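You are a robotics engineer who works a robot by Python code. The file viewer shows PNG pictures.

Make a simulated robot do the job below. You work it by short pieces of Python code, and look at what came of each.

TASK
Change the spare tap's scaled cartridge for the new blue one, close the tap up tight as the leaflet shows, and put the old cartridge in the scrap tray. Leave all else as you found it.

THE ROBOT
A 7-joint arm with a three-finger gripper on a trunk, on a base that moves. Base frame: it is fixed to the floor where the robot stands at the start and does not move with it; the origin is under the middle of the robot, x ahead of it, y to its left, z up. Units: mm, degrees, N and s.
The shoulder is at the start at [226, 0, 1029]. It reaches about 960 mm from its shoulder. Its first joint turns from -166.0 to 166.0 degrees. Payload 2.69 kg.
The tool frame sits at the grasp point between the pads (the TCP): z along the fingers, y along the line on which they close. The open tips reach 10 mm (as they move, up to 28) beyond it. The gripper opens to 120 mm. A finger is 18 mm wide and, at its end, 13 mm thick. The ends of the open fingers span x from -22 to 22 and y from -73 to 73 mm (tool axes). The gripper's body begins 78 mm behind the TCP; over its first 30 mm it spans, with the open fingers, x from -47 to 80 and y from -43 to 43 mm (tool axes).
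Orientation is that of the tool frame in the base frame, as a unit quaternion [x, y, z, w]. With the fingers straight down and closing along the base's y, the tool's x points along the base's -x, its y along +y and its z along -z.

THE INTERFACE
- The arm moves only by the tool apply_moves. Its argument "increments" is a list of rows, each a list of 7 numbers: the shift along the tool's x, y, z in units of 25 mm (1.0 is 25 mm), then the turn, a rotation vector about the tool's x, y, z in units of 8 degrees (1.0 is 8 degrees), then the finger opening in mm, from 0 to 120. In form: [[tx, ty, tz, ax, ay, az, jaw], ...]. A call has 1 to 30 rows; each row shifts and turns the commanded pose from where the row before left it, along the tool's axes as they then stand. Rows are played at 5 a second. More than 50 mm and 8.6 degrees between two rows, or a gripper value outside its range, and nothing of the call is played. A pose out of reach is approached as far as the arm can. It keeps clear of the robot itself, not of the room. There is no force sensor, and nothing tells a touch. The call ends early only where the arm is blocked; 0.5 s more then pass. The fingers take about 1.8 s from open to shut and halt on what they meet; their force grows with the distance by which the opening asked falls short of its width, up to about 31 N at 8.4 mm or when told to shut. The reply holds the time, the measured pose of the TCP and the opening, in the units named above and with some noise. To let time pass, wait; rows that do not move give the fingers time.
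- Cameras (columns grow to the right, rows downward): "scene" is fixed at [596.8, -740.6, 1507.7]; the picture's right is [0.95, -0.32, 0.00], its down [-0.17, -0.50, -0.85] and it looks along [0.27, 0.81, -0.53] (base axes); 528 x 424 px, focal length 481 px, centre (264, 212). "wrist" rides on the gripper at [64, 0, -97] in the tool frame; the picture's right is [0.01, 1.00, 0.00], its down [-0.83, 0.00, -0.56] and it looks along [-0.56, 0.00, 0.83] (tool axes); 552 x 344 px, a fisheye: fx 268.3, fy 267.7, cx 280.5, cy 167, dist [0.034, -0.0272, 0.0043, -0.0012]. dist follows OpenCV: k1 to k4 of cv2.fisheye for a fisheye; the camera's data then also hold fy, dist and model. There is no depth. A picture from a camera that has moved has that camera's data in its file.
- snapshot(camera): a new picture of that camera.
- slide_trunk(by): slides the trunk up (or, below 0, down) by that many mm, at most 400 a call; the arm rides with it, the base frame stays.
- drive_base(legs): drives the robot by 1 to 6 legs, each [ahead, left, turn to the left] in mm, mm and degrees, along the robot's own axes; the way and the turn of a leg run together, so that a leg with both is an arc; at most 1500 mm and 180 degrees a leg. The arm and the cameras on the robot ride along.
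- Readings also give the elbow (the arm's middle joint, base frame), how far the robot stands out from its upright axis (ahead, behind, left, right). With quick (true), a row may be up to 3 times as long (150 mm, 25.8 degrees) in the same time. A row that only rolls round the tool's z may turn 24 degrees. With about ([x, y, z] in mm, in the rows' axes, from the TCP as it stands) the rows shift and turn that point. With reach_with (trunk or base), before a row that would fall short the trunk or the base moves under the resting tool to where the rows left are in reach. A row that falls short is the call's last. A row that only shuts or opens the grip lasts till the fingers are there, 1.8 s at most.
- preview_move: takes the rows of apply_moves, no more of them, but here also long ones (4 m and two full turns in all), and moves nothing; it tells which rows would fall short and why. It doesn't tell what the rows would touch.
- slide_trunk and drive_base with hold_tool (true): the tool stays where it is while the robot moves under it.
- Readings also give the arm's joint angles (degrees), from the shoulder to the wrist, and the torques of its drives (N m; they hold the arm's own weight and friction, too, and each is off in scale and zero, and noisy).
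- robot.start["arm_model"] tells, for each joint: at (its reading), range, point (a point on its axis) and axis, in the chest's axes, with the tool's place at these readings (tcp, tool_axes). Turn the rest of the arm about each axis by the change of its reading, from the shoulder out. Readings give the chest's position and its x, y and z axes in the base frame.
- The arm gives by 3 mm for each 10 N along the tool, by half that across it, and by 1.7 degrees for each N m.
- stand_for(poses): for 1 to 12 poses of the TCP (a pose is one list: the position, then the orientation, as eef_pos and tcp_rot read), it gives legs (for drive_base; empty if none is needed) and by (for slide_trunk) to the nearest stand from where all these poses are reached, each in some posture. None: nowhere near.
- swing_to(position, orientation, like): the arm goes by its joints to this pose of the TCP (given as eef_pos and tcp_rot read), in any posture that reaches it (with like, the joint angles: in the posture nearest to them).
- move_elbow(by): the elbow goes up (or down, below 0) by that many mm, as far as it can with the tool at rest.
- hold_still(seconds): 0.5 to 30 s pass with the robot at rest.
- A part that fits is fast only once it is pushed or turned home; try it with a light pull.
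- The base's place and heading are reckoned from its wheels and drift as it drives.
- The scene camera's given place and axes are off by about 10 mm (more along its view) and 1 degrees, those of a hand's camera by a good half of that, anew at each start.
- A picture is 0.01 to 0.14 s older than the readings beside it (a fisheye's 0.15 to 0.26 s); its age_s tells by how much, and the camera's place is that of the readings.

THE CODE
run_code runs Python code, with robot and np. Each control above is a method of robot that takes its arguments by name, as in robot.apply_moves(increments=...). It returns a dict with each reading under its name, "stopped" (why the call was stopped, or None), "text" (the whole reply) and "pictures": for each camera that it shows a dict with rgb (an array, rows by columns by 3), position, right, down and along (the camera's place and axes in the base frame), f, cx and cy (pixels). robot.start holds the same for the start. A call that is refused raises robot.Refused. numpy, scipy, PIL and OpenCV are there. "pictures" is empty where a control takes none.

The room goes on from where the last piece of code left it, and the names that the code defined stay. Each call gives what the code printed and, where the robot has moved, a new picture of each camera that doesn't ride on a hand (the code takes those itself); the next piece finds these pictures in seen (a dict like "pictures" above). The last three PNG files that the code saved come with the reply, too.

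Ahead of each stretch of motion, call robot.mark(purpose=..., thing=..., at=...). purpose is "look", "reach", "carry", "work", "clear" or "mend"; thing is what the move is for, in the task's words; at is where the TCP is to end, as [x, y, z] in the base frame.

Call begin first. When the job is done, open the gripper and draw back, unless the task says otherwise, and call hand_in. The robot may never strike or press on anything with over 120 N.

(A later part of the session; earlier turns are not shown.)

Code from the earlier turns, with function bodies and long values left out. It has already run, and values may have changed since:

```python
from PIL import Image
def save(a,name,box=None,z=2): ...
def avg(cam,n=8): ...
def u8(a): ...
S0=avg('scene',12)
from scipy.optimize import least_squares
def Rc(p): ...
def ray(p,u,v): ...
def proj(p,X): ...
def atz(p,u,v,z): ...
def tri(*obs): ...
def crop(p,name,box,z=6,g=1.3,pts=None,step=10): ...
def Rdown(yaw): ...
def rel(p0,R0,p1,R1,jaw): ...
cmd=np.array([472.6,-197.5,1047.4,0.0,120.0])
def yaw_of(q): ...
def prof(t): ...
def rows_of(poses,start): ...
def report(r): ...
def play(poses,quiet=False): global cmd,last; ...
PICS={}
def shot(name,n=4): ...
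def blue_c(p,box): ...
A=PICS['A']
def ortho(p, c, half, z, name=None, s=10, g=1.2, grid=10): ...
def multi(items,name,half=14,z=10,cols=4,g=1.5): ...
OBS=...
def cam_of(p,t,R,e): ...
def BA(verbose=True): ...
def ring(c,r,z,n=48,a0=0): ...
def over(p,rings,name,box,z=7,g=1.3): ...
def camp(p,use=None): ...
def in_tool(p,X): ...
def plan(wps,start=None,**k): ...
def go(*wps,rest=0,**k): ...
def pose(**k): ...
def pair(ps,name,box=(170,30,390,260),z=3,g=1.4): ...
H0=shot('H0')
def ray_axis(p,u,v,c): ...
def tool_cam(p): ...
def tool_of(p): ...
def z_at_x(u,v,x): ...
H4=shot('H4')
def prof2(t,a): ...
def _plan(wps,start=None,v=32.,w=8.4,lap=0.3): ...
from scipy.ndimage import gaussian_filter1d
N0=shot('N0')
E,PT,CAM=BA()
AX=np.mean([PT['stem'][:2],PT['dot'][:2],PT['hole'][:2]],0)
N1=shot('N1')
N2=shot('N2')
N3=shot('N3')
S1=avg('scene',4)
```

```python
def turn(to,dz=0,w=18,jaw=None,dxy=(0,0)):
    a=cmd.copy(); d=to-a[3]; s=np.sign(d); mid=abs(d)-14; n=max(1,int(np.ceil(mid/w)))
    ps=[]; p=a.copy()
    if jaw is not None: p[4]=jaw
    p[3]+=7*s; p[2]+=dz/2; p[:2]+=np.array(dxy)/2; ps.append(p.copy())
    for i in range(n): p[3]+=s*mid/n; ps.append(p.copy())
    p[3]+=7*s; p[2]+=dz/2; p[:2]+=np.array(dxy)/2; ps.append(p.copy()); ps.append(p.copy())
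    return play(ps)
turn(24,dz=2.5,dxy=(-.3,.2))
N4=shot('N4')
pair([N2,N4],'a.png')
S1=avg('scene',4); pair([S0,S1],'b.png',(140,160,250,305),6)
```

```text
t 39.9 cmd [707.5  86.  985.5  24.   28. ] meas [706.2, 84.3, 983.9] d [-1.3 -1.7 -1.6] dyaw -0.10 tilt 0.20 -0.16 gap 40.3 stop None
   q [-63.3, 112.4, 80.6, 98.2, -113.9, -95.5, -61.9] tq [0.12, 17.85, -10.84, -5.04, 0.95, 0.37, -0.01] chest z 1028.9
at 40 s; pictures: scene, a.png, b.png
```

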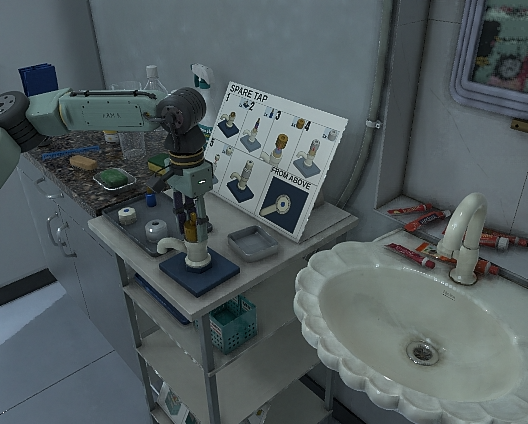

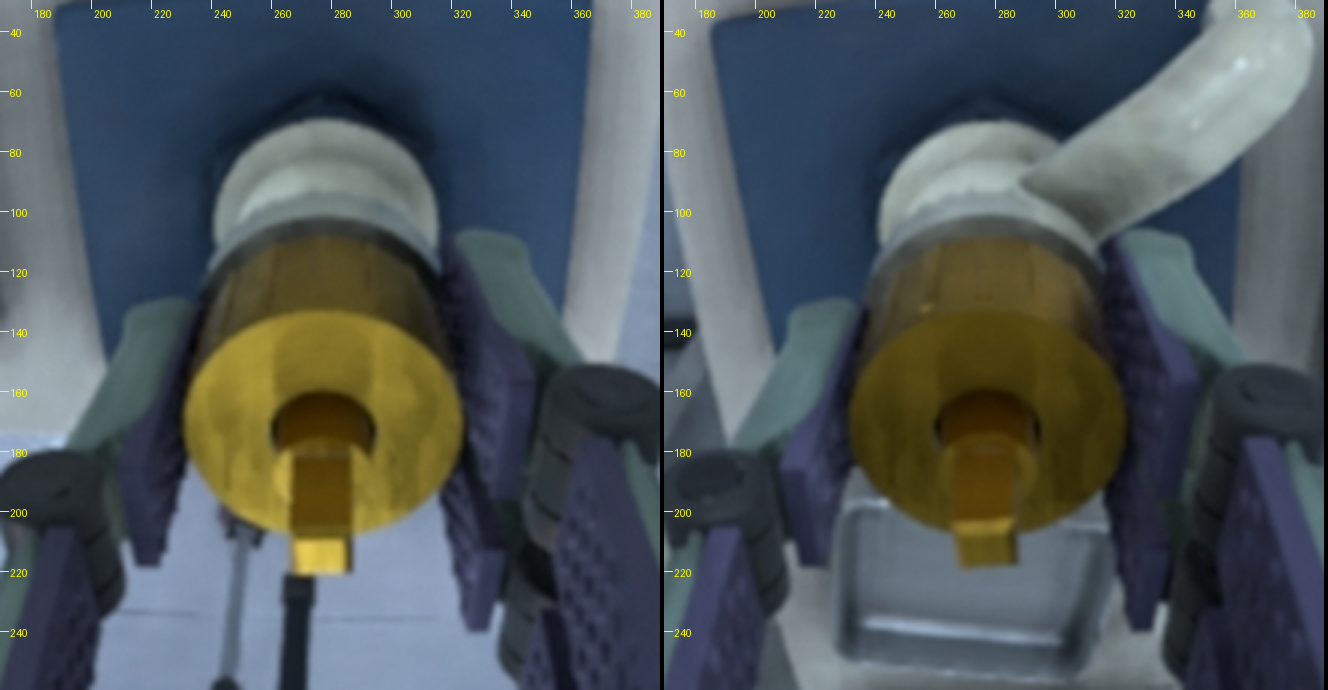

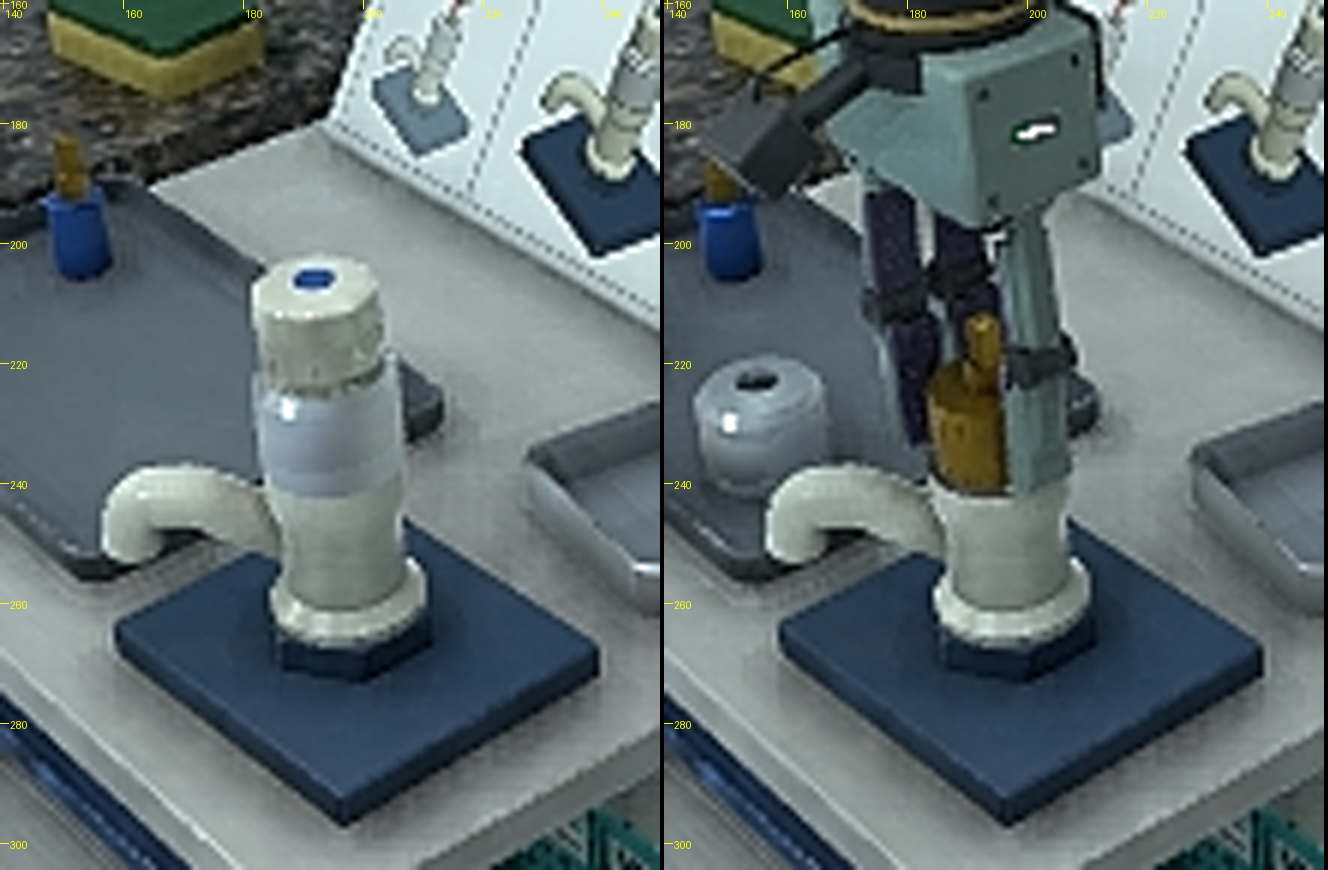

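```python
for n in ('N2','N3','N4','H2'): CAM[n]=camp(PICS[n])
pc=(PT['plate']+PT['plate2'])/2; 
PL=np.array([PT['plate'],PT['plate2'],[2*707.5-PT['plate'][0],2*85.7-PT['plate'][1],870.5],[2*707.5-PT['plate2'][0],2*85.7-PT['plate2'][1],870.5]])
turn(126,dz=1.0,dxy=(-.6,-.4))
N5=shot('N5'); CAM['N5']=camp(N5)
pair([N4,N5],'a.png')
o=[ortho(CAM[n],(707,86),110,870.5,None,s=3) for n in ('H2','N2','N4','N5')]
Image.fromarray(u8(np.vstack([np.hstack(o[:2]),np.hstack(o[2:])])*1.5)).save('b.png')
```

```text
t 41.6 cmd [706.9  85.6 986.5 126.   28. ] meas [707.1, 85.4, 984.3] d [ 0.2 -0.2 -2.2] dyaw 0.15 tilt -0.15 -0.21 gap 40.3 stop None
   q [-63.7, 114.0, 81.6, 98.3, -115.0, -94.0, -163.3] tq [-0.84, 17.81, -11.63, -3.78, -0.32, -0.6, -0.01] chest z 1027.7
at 42 s; pictures: scene, a.png, b.png
```

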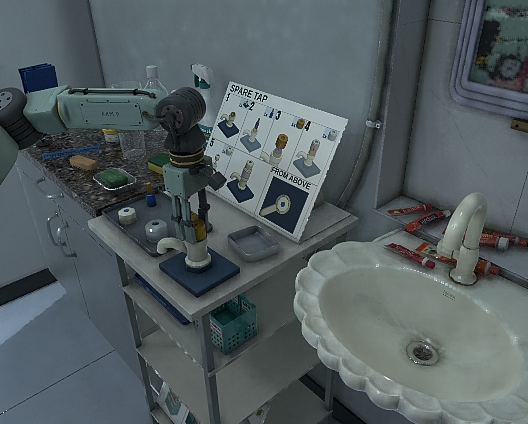

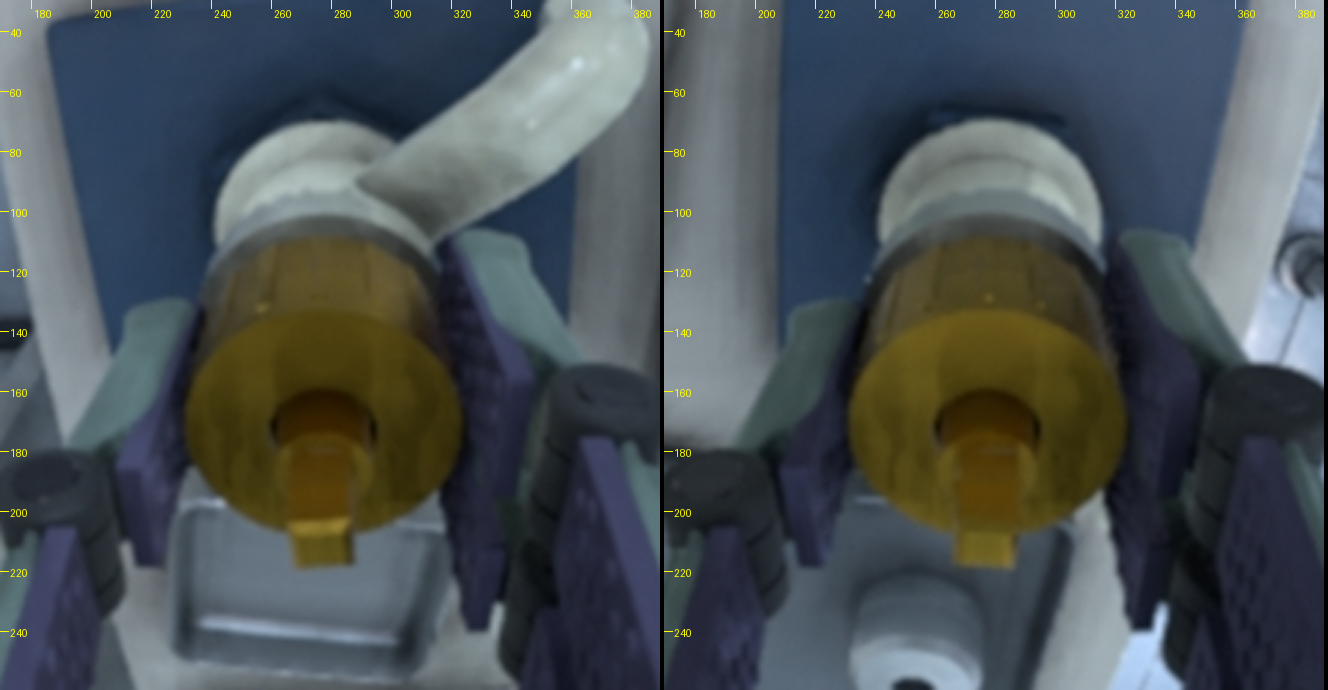

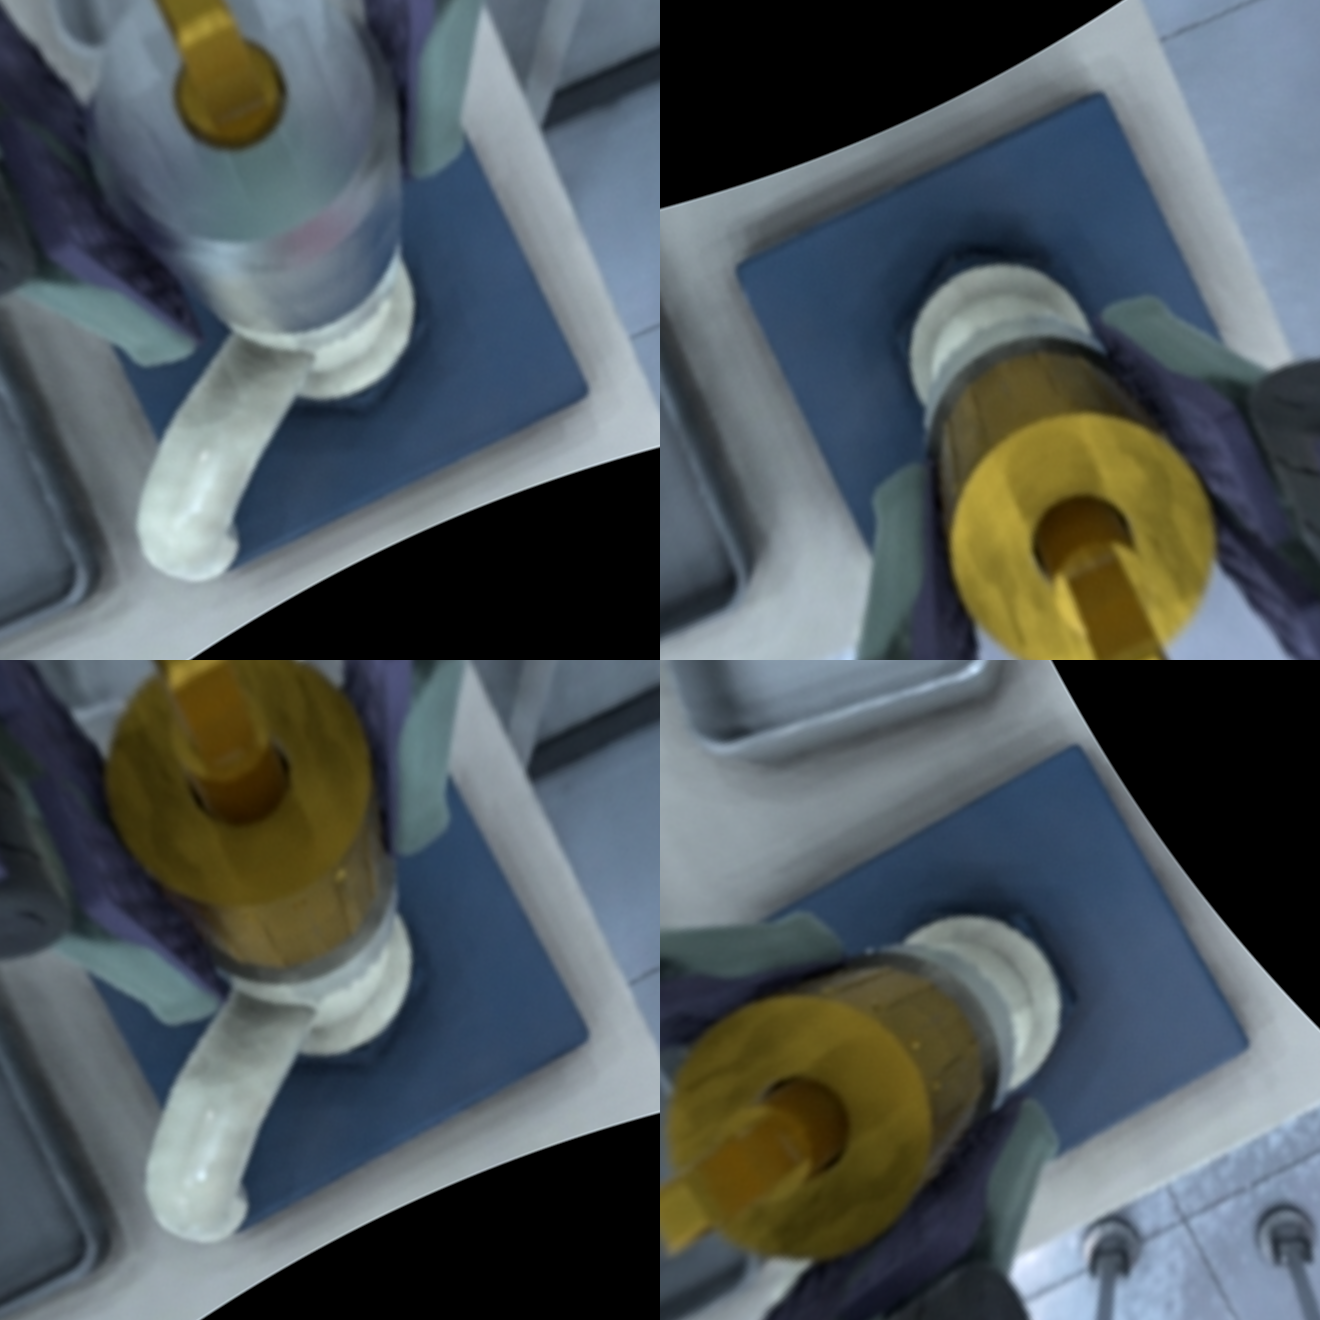

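```python
from scipy.ndimage import map_coordinates
def samp(p,X):
    uv=proj(p,X); return np.stack([map_coordinates(p['rgb'][...,k],[uv[:,1],uv[:,0]],order=1,mode='constant',cval=np.nan) for k in range(3)],1)
def plate_edges(p,c=(707.5,85.7),a=24,z=870.5,hw=(56,67)):
    pts=[]
    for k in range(4):
        an=np.radians(a+90*k); n=np.array([np.cos(an),np.sin(an)]); t=np.array([-n[1],n[0]]); h=hw[k%2]; L=hw[1-k%2]-8
        for s in np.linspace(-L,L,25):
            r=np.arange(-7,7.01,.25); X=np.c_[np.array(c)+s*t+(h+r)[:,None]*n,np.full(len(r),z)]; v=samp(p,X)
            if np.isnan(v).any(): continue
            i,o=v[:6].mean(0),v[-6:].mean(0)
            if not(i[2]>1.55*i[0] and i[1]>1.25*i[0] and o[2]<1.25*o[0] and o[0]>1.5*i[0] and abs(o[1]-o[0])<.2*o[0]): continue
            g=np.gradient(gaussian_filter1d(v[:,0],2)); j=g.argmax(); w=np.clip(g-g[j]*.5,0,None)
            pts.append((k,*(np.array(c)+s*t+(h+(w*r).sum()/w.sum())*n)))
    return np.array(pts)
def plate_fit(p,hw=(56,67),a=25.5,free=False,c=(707.5,85.7)):
    P=plate_edges(p,a=a,hw=hw,c=c)
    def f(x):
        an=np.radians(x[2]+90*P[:,0]); h=np.where(P[:,0]%2==0,x[3],x[4])
        return np.r_[(P[:,1]-x[0])*np.cos(an)+(P[:,2]-x[1])*np.sin(an)-h,(x[3]-hw[0])*(.01 if free else 10),(x[4]-hw[1])*(.01 if free else 10),(x[:2]-c)*.01]
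    s=least_squares(f,[*c,a,*hw],loss='soft_l1',f_scale=.3); return s.x,np.bincount(P[:,0].astype(int),minlength=4),np.std(s.fun).round(2)
for n in ('A','H0','H1','H2','N0','N1','N2','N3','N4','N5'):
    CAM[n]=camp(PICS[n]); print(n,*plate_fit(CAM[n],free=True))
pair([N2,N4,N5],'a.png',(250,85,305,230),8,1.7)
```

```text
A [707.37  85.36  25.82  59.69  68.22] [11 12 25 25] 0.26
H0 [707.52  84.18  25.48  57.71  67.52] [ 8 16 23 25] 0.19
H1 [706.7   85.67  25.93  58.07  67.83] [ 4  5 24 21] 0.08
H2 [706.61  84.85  25.99  57.17  68.55] [ 0  4 24 21] 0.14
N0 [707.87  84.89  25.16  58.56  67.94] [25 25  5 21] 0.36
N1 [705.91  85.67  25.08  58.7   68.6 ] [25 20  4 15] 1.02
N2 [707.89  86.36  25.12  56.64  68.63] [25 21  0 19] 0.4
N3 [708.97  85.6   27.52  57.05  68.87] [21 23  3  9] 1.02
N4 [707.06  85.24  28.62  56.61  68.81] [ 0  8 24 21] 0.14
N5 [706.37  85.16  29.43  58.78  66.92] [22  0 13 15] 0.18
at 42 s; pictures: a.png
```

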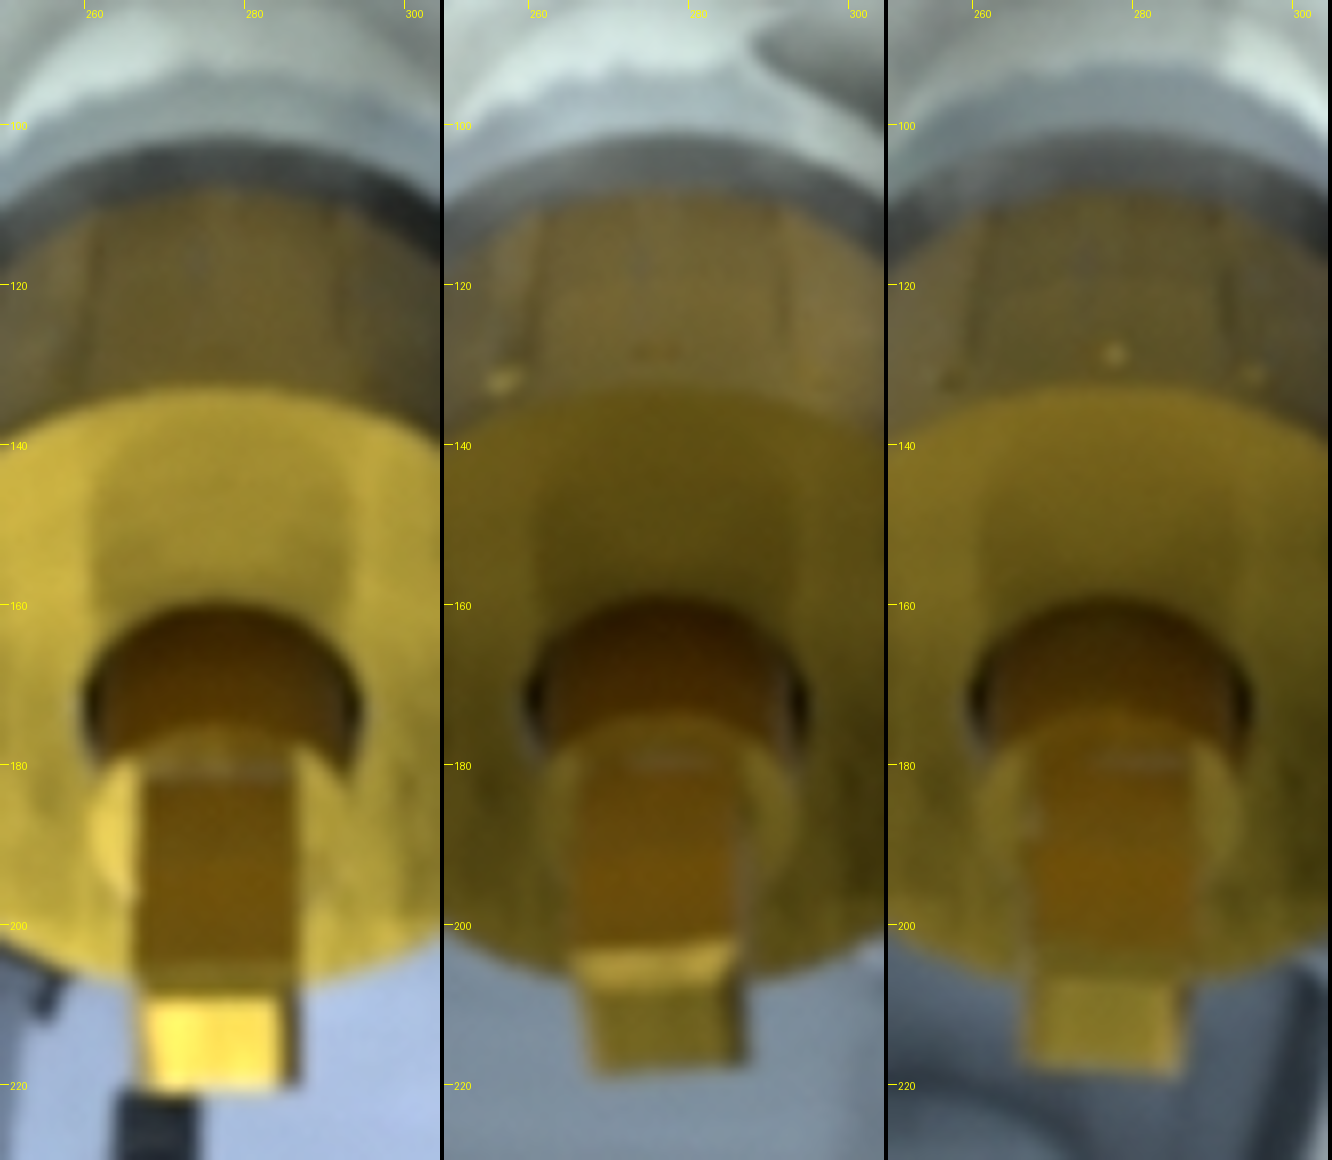

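```python
robot.mark(purpose="work",thing="unscrew the brass nut (regrip)",at=[707,85.5,986])
play([pose(z=984.5,jaw=54),pose(z=984.5,jaw=54)])
turn(-190,w=23)
N6=shot('N6')
play([pose(jaw=30)])
N7=shot('N7')
turn(-90,dz=2.5)
N8=shot('N8')
pair([N6,N7,N8],'a.png',(225,85,330,230),4.5,1.7)
print(plate_fit(camp(N8),a=29,hw=(57.5,68)))
```

```text
t 42.2 cmd [706.9  85.6 984.5 126.   54. ] meas [706.1, 85.7, 984.2] d [-0.8  0.1 -0.3] dyaw 0.36 tilt -0.15 -0.21 gap 53.7 stop None
   q [-63.9, 114.7, 82.2, 98.4, -115.6, -93.3, -163.1] tq [0.73, 15.03, -9.55, -3.36, -0.1, -0.09, 0.06] chest z 1027.5
t 45.8 cmd [ 706.9   85.6  984.5 -190.    54. ] meas [705.9, 86.0, 983.6] d [-1.   0.4 -0.9] dyaw -0.33 tilt -0.01 0.11 gap 53.7 stop None
   q [-61.4, 104.3, 74.1, 98.5, -106.9, -103.2, 149.3] tq [0.06, 16.03, -10.11, -1.66, -0.02, 0.03, -0.02] chest z 1030.3
t 46.5 cmd [ 706.9   85.6  984.5 -190.    30. ] meas [705.9, 86.3, 983.7] d [-1.   0.7 -0.8] dyaw -0.33 tilt -0.01 0.11 gap 40.4 stop None
   q [-61.4, 104.3, 74.1, 98.5, -106.8, -103.2, 149.3] tq [0.74, 16.63, -10.33, -1.41, -0.24, 0.16, 0.03] chest z 1030.3
t 48.3 cmd [706.9  85.6 987.  -90.   30. ] meas [706.1, 85.9, 984.1] d [-0.8  0.3 -2.9] dyaw 0.32 tilt 0.08 -0.08 gap 40.4 stop None
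   q [-63.4, 112.1, 80.4, 98.4, -113.5, -95.6, 51.7] tq [-0.84, 17.39, -10.65, -3.91, 0.22, -0.96, 0.03] chest z 1030.6
(array([708.83,  86.94,  27.94,  57.51,  68.01]), array([23, 17,  4,  2]), np.float64(1.16))
at 48 s; pictures: scene, a.png
```

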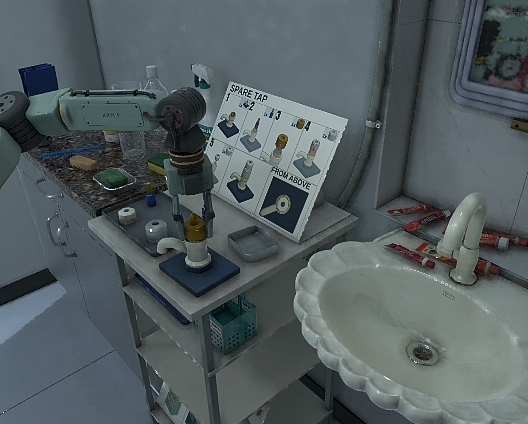

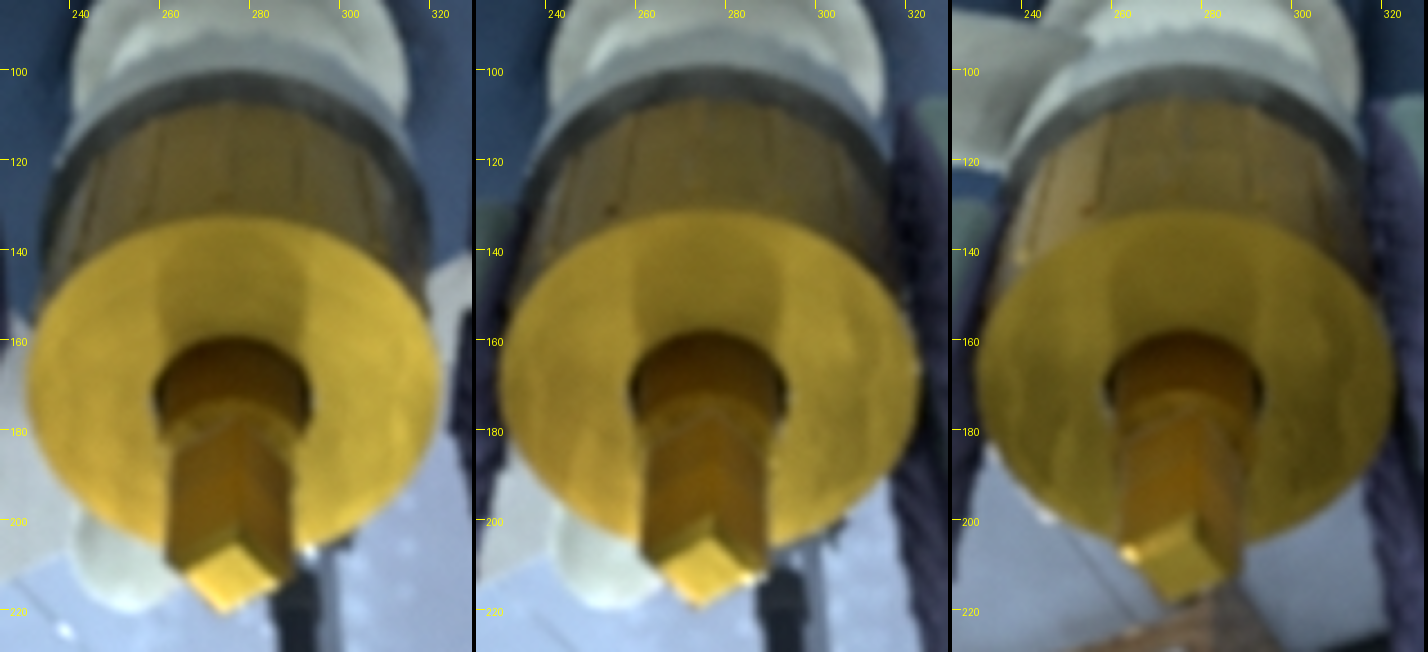

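```python
turn(20,dz=0.5,dxy=(-.4,0))
N9=shot('N9')
pair([N7,N8,N9],'a.png',(225,85,330,230),4.5,1.7)
print(plate_fit(camp(N9),a=29,hw=(57.5,68)))
```

```text
t 50.2 cmd [706.5  85.6 987.5  20.   30. ] meas [707.9, 86.4, 984.9] d [ 1.4  0.8 -2.6] dyaw -0.08 tilt 0.07 -0.25 gap 40.4 stop None
   q [-63.3, 112.1, 80.0, 98.2, -113.5, -96.0, -58.0] tq [-0.34, 18.04, -12.02, -3.79, -0.16, -0.89, 0.02] chest z 1028.0
(array([706.08,  84.85,  29.54,  57.5 ,  68.8 ]), array([ 0, 12, 24, 19]), np.float64(1.09))
at 50 s; pictures: scene, a.png
```

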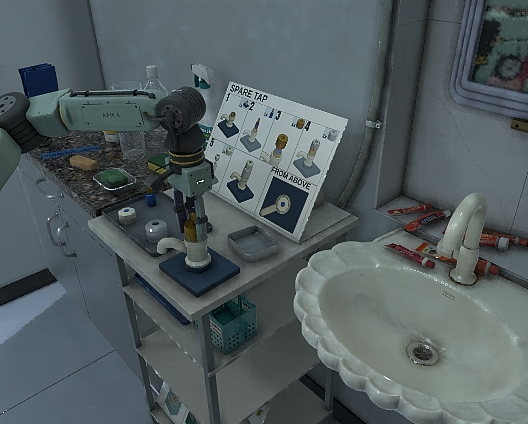

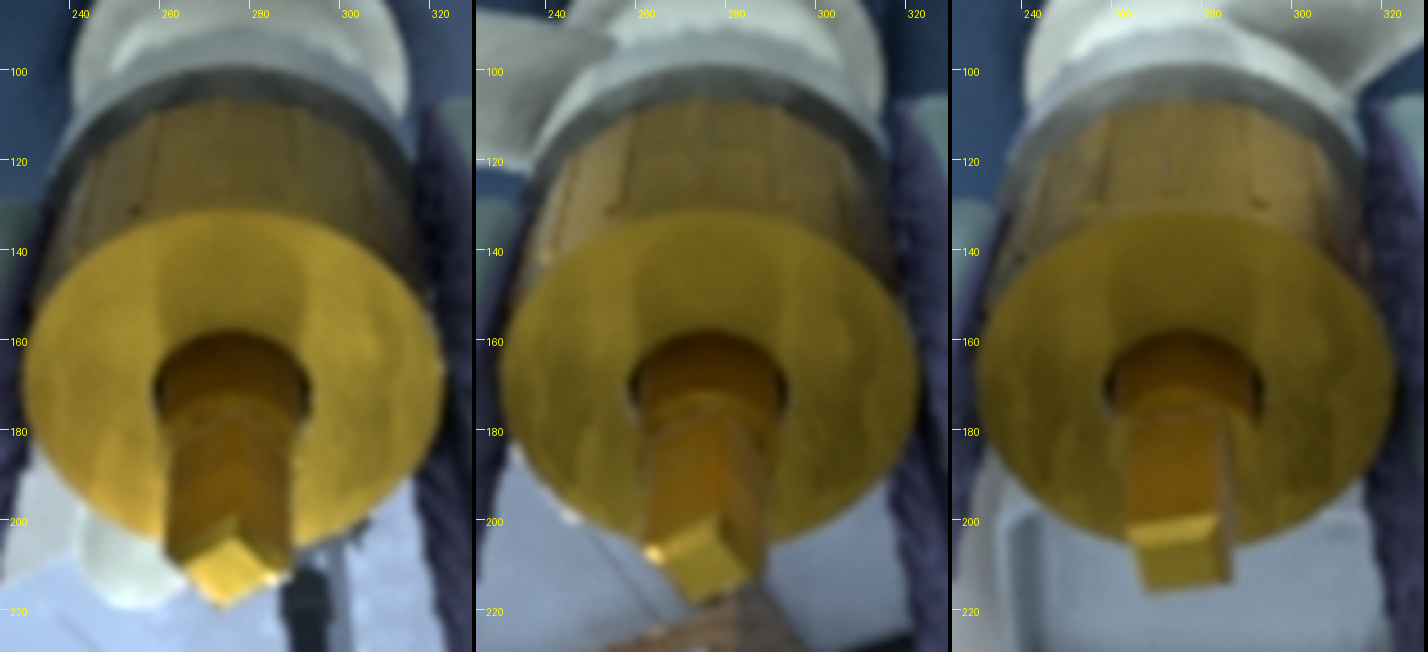

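```python
turn(126,dz=0.5,dxy=(.3,0))
N10=shot('N10')
pair([N8,N9,N10],'a.png',(225,85,330,230),4.5,1.7)
print(plate_fit(camp(N10),a=29,hw=(57.5,68)))
```

```text
t 52.1 cmd [706.8  85.6 988.  126.   30. ] meas [706.1, 85.6, 986.8] d [-0.7  0.  -1.2] dyaw 0.25 tilt -0.05 0.10 gap 40.4 stop None
   q [-63.8, 115.1, 82.4, 98.3, -115.8, -93.2, -163.1] tq [1.82, 16.8, -11.8, -3.77, -0.61, 0.49, 0.03] chest z 1028.3
(array([706.25,  85.16,  28.79,  58.77,  68.  ]), array([21,  0, 13, 13]), np.float64(1.76))
at 52 s; pictures: scene, a.png
```

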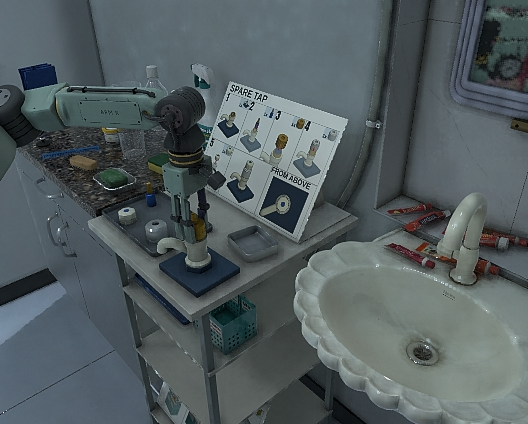

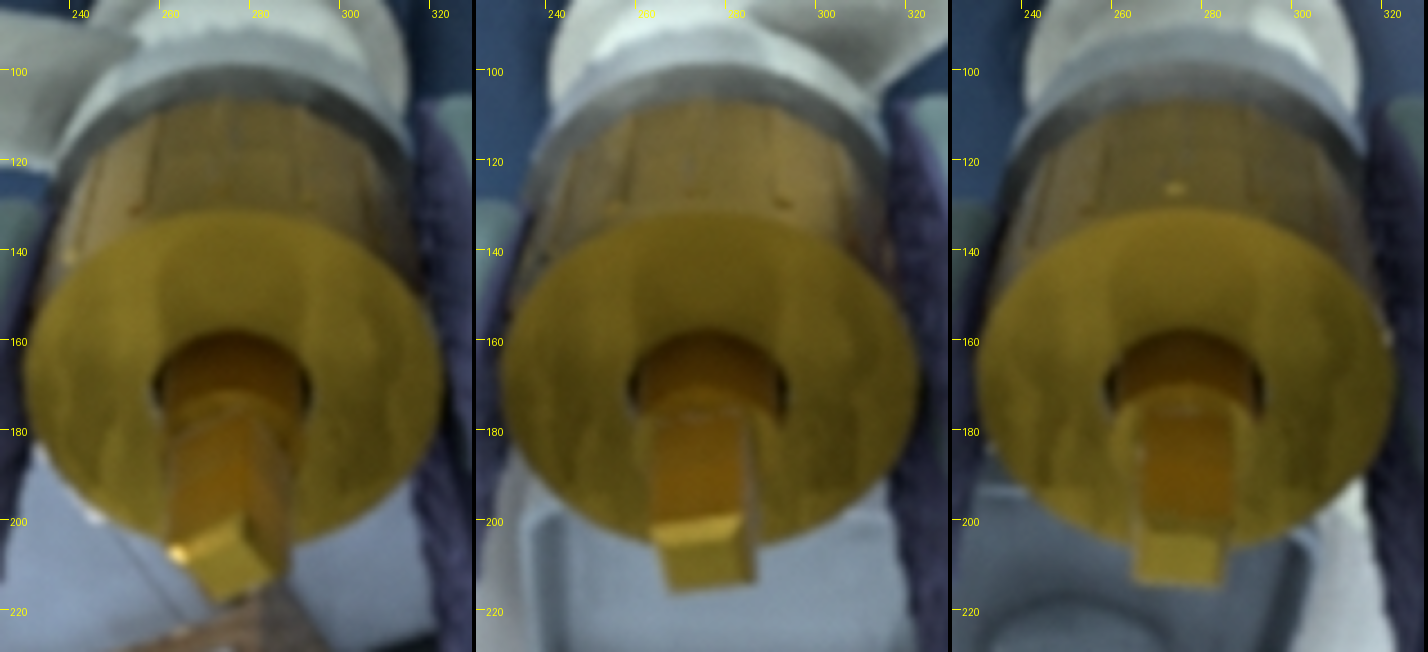

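```python
play([pose(z=986,jaw=54),pose(z=986,jaw=54)])
turn(-190,w=23)
play([pose(jaw=30)])
N11=shot('N11')
turn(-50,dz=3.3)
N12=shot('N12')
pair([N10,N11,N12],'a.png',(225,85,330,230),4.5,1.7)
print(plate_fit(camp(N12),a=29,hw=(57.5,68)))
```

```text
t 52.7 cmd [706.8  85.6 986.  126.   54. ] meas [706.4, 86.1, 985.9] d [-0.4  0.5 -0.1] dyaw -0.26 tilt -0.05 0.10 gap 53.6 stop None
   q [-63.8, 115.1, 82.4, 98.3, -115.8, -93.3, -162.7] tq [0.38, 14.94, -9.48, -3.69, 0.0, -0.06, 0.06] chest z 1028.4
t 56.4 cmd [ 706.8   85.6  986.  -190.    54. ] meas [706.1, 83.6, 987.4] d [-0.7 -2.   1.4] dyaw -0.10 tilt 0.10 0.12 gap 53.6 stop None
   q [-61.4, 105.2, 74.5, 98.2, -107.6, -102.7, 149.3] tq [0.73, 16.83, -9.89, -2.24, -0.08, -0.03, 0.01] chest z 1029.6
t 57.4 cmd [ 706.8   85.6  986.  -190.    30. ] meas [706.4, 86.2, 987.6] d [-0.4  0.6  1.6] dyaw 0.02 tilt 0.09 0.24 gap 40.3 stop None
   q [-61.4, 105.2, 74.6, 98.1, -107.5, -102.8, 149.3] tq [1.63, 15.96, -10.37, -1.26, -0.72, 0.34, 0.05] chest z 1029.6
t 59.8 cmd [706.8  85.6 989.3 -50.   30. ] meas [706.5, 85.0, 986.6] d [-0.3 -0.6 -2.7] dyaw 0.10 tilt 0.15 -0.06 gap 40.3 stop None
   q [-63.1, 111.9, 79.6, 97.9, -113.5, -96.7, 11.8] tq [0.64, 17.67, -11.83, -3.7, 0.15, 0.16, 0.02] chest z 1026.2
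(array([706.73,  87.43,  26.9 ,  58.12,  68.  ]), array([13, 15, 13,  0]), np.float64(0.99))
at 60 s; pictures: scene, a.png
```

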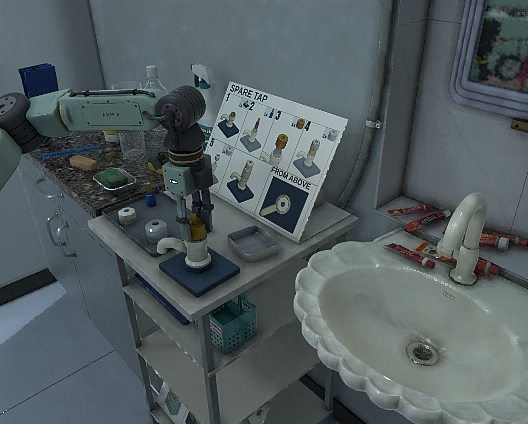

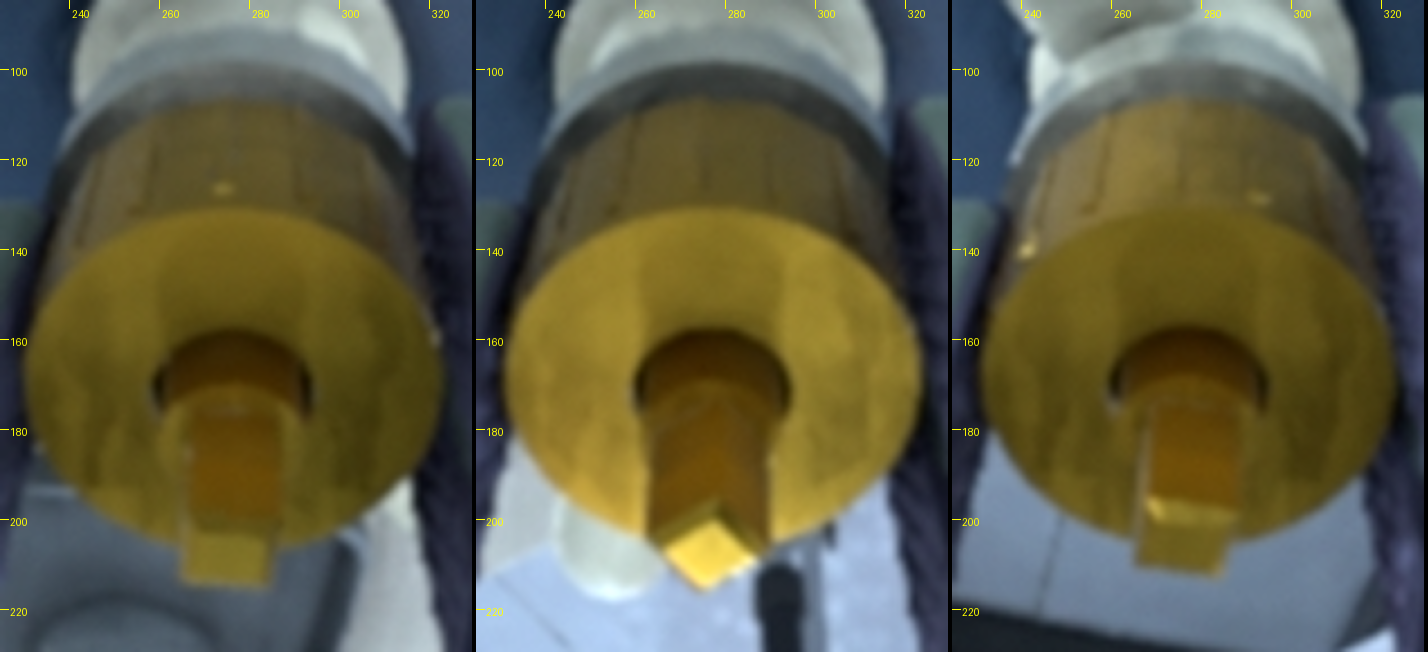

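```python
turn(126,dz=1.0,w=20)
N13=shot('N13')
pair([N11,N12,N13],'a.png',(225,85,330,230),4.5,1.7)
print(plate_fit(camp(N13),a=29,hw=(57.5,68)))
S1=avg('scene',4); pair([S0,S1],'b.png',(140,160,250,305),6)
```

```text
t 62.4 cmd [706.8  85.6 990.3 126.   30. ] meas [707.1, 85.1, 987.0] d [ 0.3 -0.5 -3.3] dyaw -0.16 tilt -0.26 -0.00 gap 40.3 stop None
   q [-63.5, 113.6, 81.0, 98.2, -114.5, -94.8, -163.4] tq [1.62, 17.37, -12.02, -3.27, -0.36, 0.42, 0.01] chest z 1030.2
(array([706.08,  85.26,  29.26,  58.59,  68.  ]), array([21,  0, 10, 14]), np.float64(1.54))
at 62 s; pictures: scene, a.png, b.png
```

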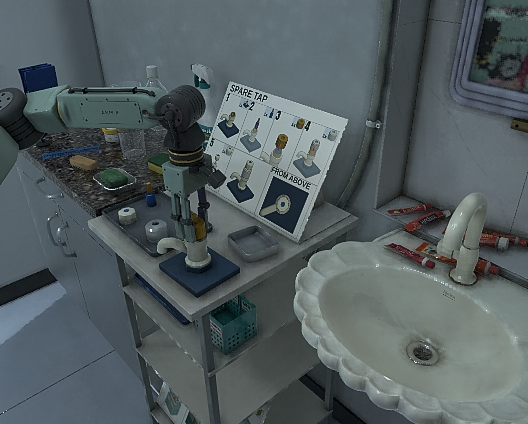

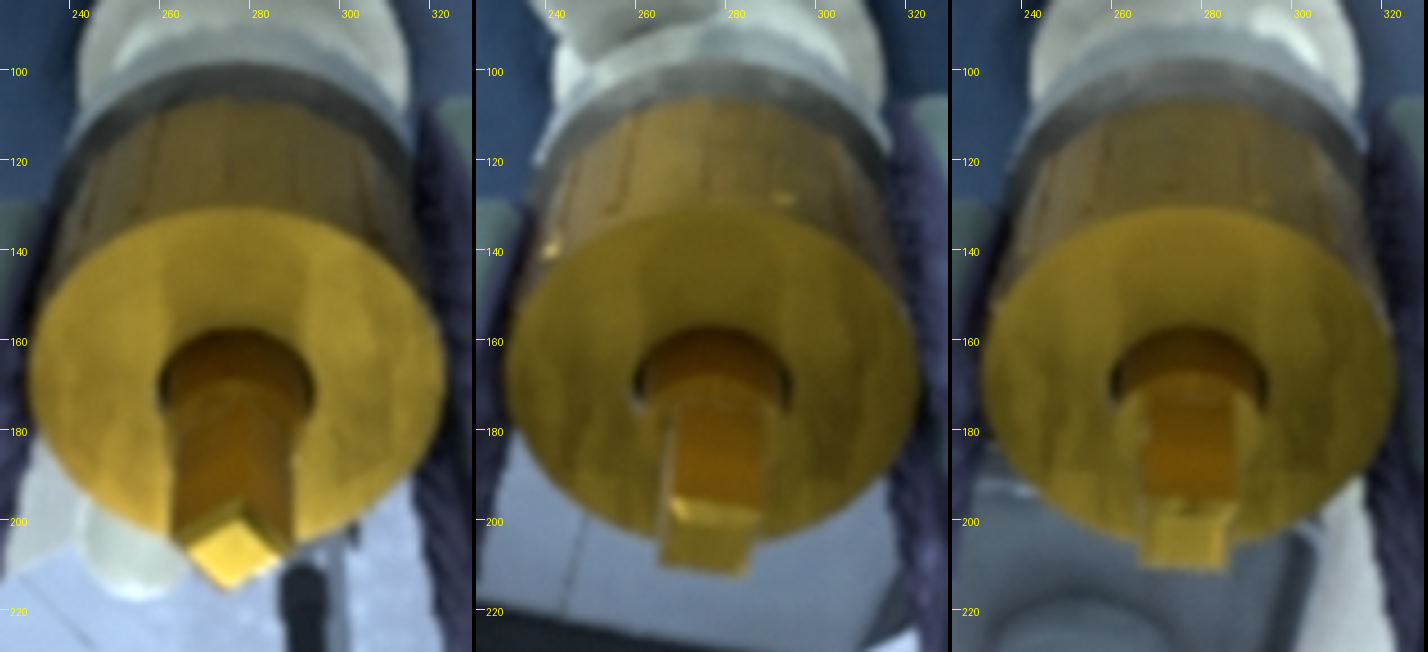

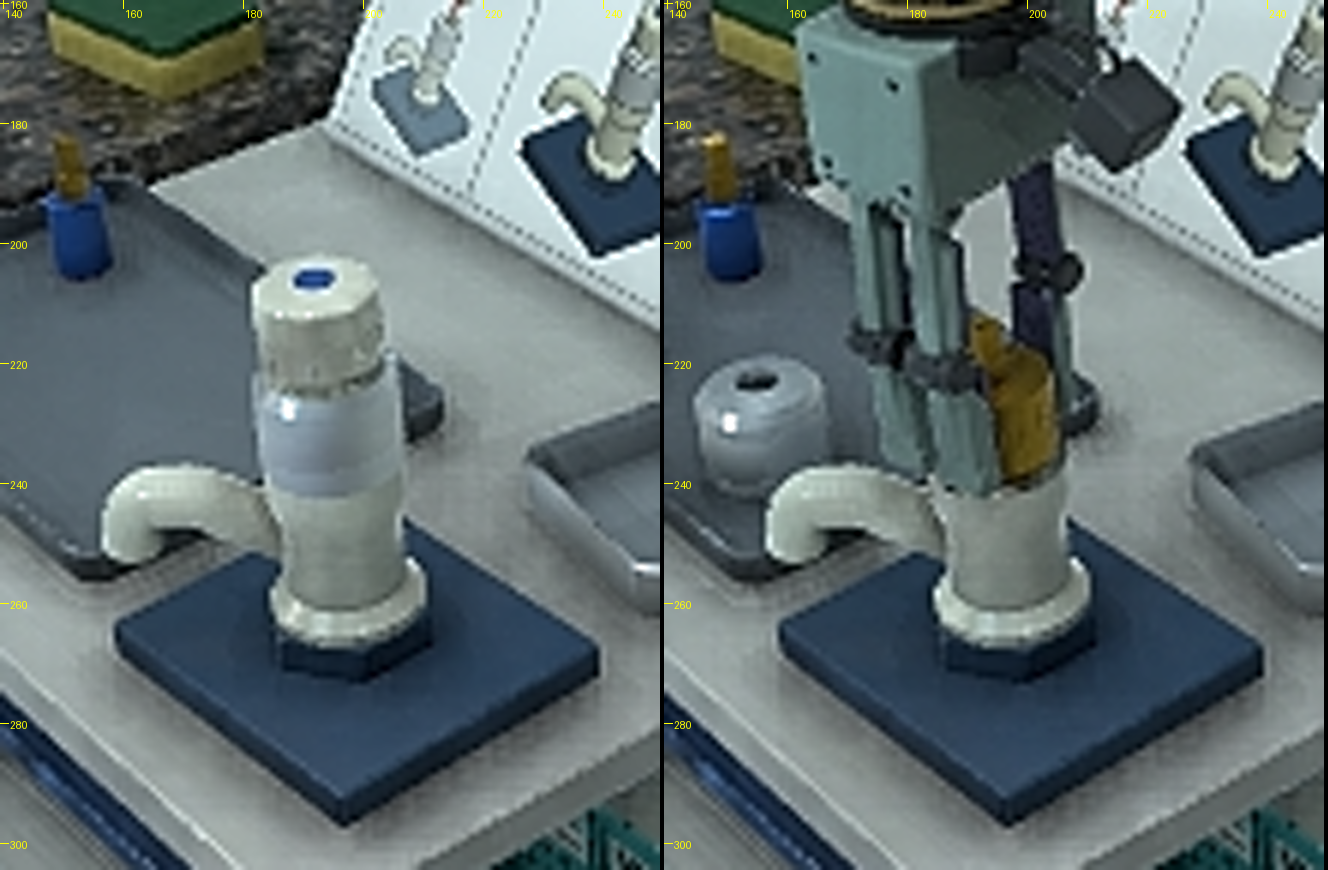

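```python
def edge(p,v0,v1,u=(273,281),ch=None,sign=1):
    a=p['rgb'][:,u[0]:u[1]].mean(1); a=a.mean(1) if ch is None else a@np.array(ch)
    g=sign*np.gradient(gaussian_filter1d(a,.7)); j=v0+g[v0:v1].argmax(); y=g[j-1:j+2]
    return j+.5*(y[0]-y[2])/(y[0]-2*y[1]+y[2])
def nutm(p):
    return np.array([edge(p,94,104,sign=-1),edge(p,103,112,ch=(1,0,-1)),edge(p,152,163,sign=-1,ch=(1,1,0)),edge(p,163,179,ch=(1,1,0))])
for n,a in zip(['N2','N3','N4','N5','N7','N8','N9','N10','N11','N12','N13'],[0,36,180,282,282,382,492,598,598,738,914]):
    m=nutm(PICS[n]); print(n,a,m,'gap %.2f collar %.2f'%(m[1]-m[0],m[3]-m[2]))
```

```text
N2 0 [101.69 108.3  159.78 175.18] gap 6.61 collar 15.39
N3 36 [101.52 108.21 159.8  174.97] gap 6.70 collar 15.17
N4 180 [101.14 108.39 158.84 173.66] gap 7.25 collar 14.82
N5 282 [100.9  108.29 158.95 172.9 ] gap 7.39 collar 13.95
N7 282 [ 99.1  106.79 157.8  171.97] gap 7.70 collar 14.18
N8 382 [ 98.93 106.68 157.76 171.23] gap 7.75 collar 13.47
N9 492 [ 98.71 106.66 157.51 170.41] gap 7.94 collar 12.90
N10 598 [ 98.07 106.65 157.34 169.84] gap 8.58 collar 12.49
N11 598 [ 98.33 106.85 157.27 168.89] gap 8.52 collar 11.61
N12 738 [ 98.29 106.47 156.75 167.77] gap 8.18 collar 11.02
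N13 914 [ 97.43 106.77 156.73 167.21] gap 9.34 collar 10.49
at 62 s; pictures: none, as the robot has not moved
```

```python
play([pose(z=987,jaw=54),pose(z=987,jaw=54)],quiet=True)
turn(-190,w=23)
play([pose(jaw=30)])
N14=shot('N14')
turn(-10,dz=4,w=20)
N15=shot('N15')
pair([N13,N14,N15],'a.png',(225,85,330,230),4.5,1.7)
print(nutm(N14),nutm(N15))
```

```text
t 66.7 cmd [ 706.8   85.6  987.  -190.    54. ] meas [707.4, 85.2, 987.1] d [ 0.6 -0.4  0.1] dyaw -0.10 tilt 0.00 -0.00 gap 53.3 stop None
   q [-61.2, 103.9, 73.3, 98.1, -106.6, -104.0, 149.0] tq [-0.11, 15.8, -9.84, -1.84, 0.04, 0.1, -0.01] chest z 1028.1
t 67.7 cmd [ 706.8   85.6  987.  -190.    30. ] meas [707.4, 85.4, 987.1] d [ 0.6 -0.2  0.1] dyaw 0.02 tilt 0.00 -0.00 gap 40.8 stop None
   q [-61.2, 103.9, 73.3, 98.1, -106.6, -104.0, 148.9] tq [0.66, 16.39, -10.02, -1.19, -0.14, 0.08, 0.03] chest z 1028.1
t 70.3 cmd [706.8  85.6 991.  -10.   30. ] meas [706.8, 85.2, 987.5] d [ 0.  -0.4 -3.5] dyaw -0.21 tilt 0.23 0.02 gap 40.8 stop None
   q [-63.2, 111.9, 79.7, 98.0, -113.4, -96.6, -28.1] tq [1.03, 18.99, -13.66, -5.12, 0.18, 0.23, 0.01] chest z 1028.2
[ 98.7  107.83 159.06 169.6 ] [ 98.11 108.06 158.82 168.28]
at 70 s; pictures: scene, a.png
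```

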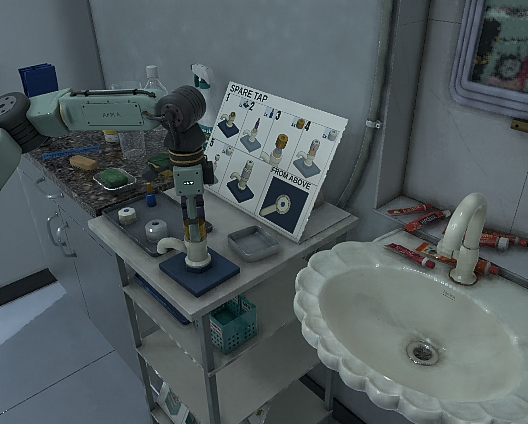

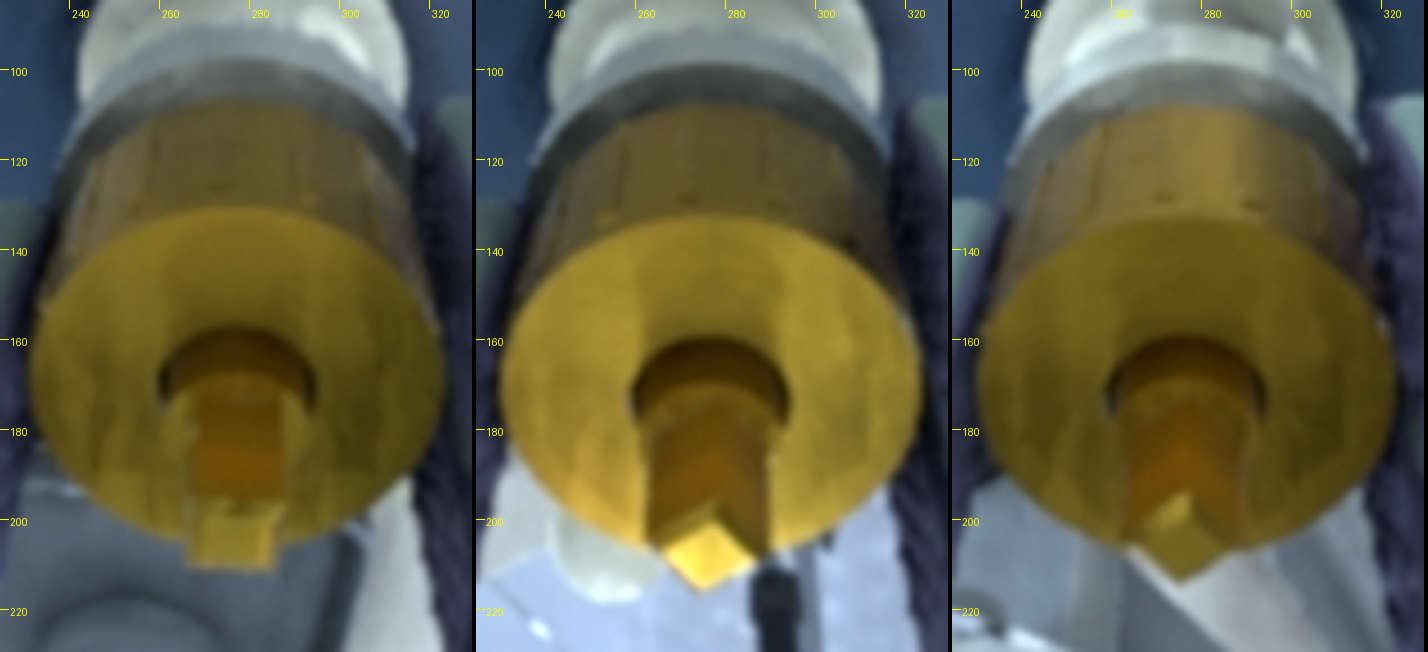

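```python
turn(126,dz=0.3,w=20)
N16=shot('N16')
pair([N14,N15,N16],'a.png',(225,85,330,230),4.5,1.7)
print(nutm(N16))
```

```text
t 72.4 cmd [706.8  85.6 991.3 126.   30. ] meas [707.6, 84.7, 986.5] d [ 0.8 -0.9 -4.8] dyaw 0.15 tilt -0.31 -0.16 gap 40.8 stop None
   q [-63.9, 114.5, 81.7, 98.3, -115.5, -93.8, -163.2] tq [0.61, 17.86, -12.38, -3.97, -0.65, -0.68, -0.03] chest z 1030.1
[ 97.42 107.75 158.64 167.25]
at 72 s; pictures: scene, a.png
```

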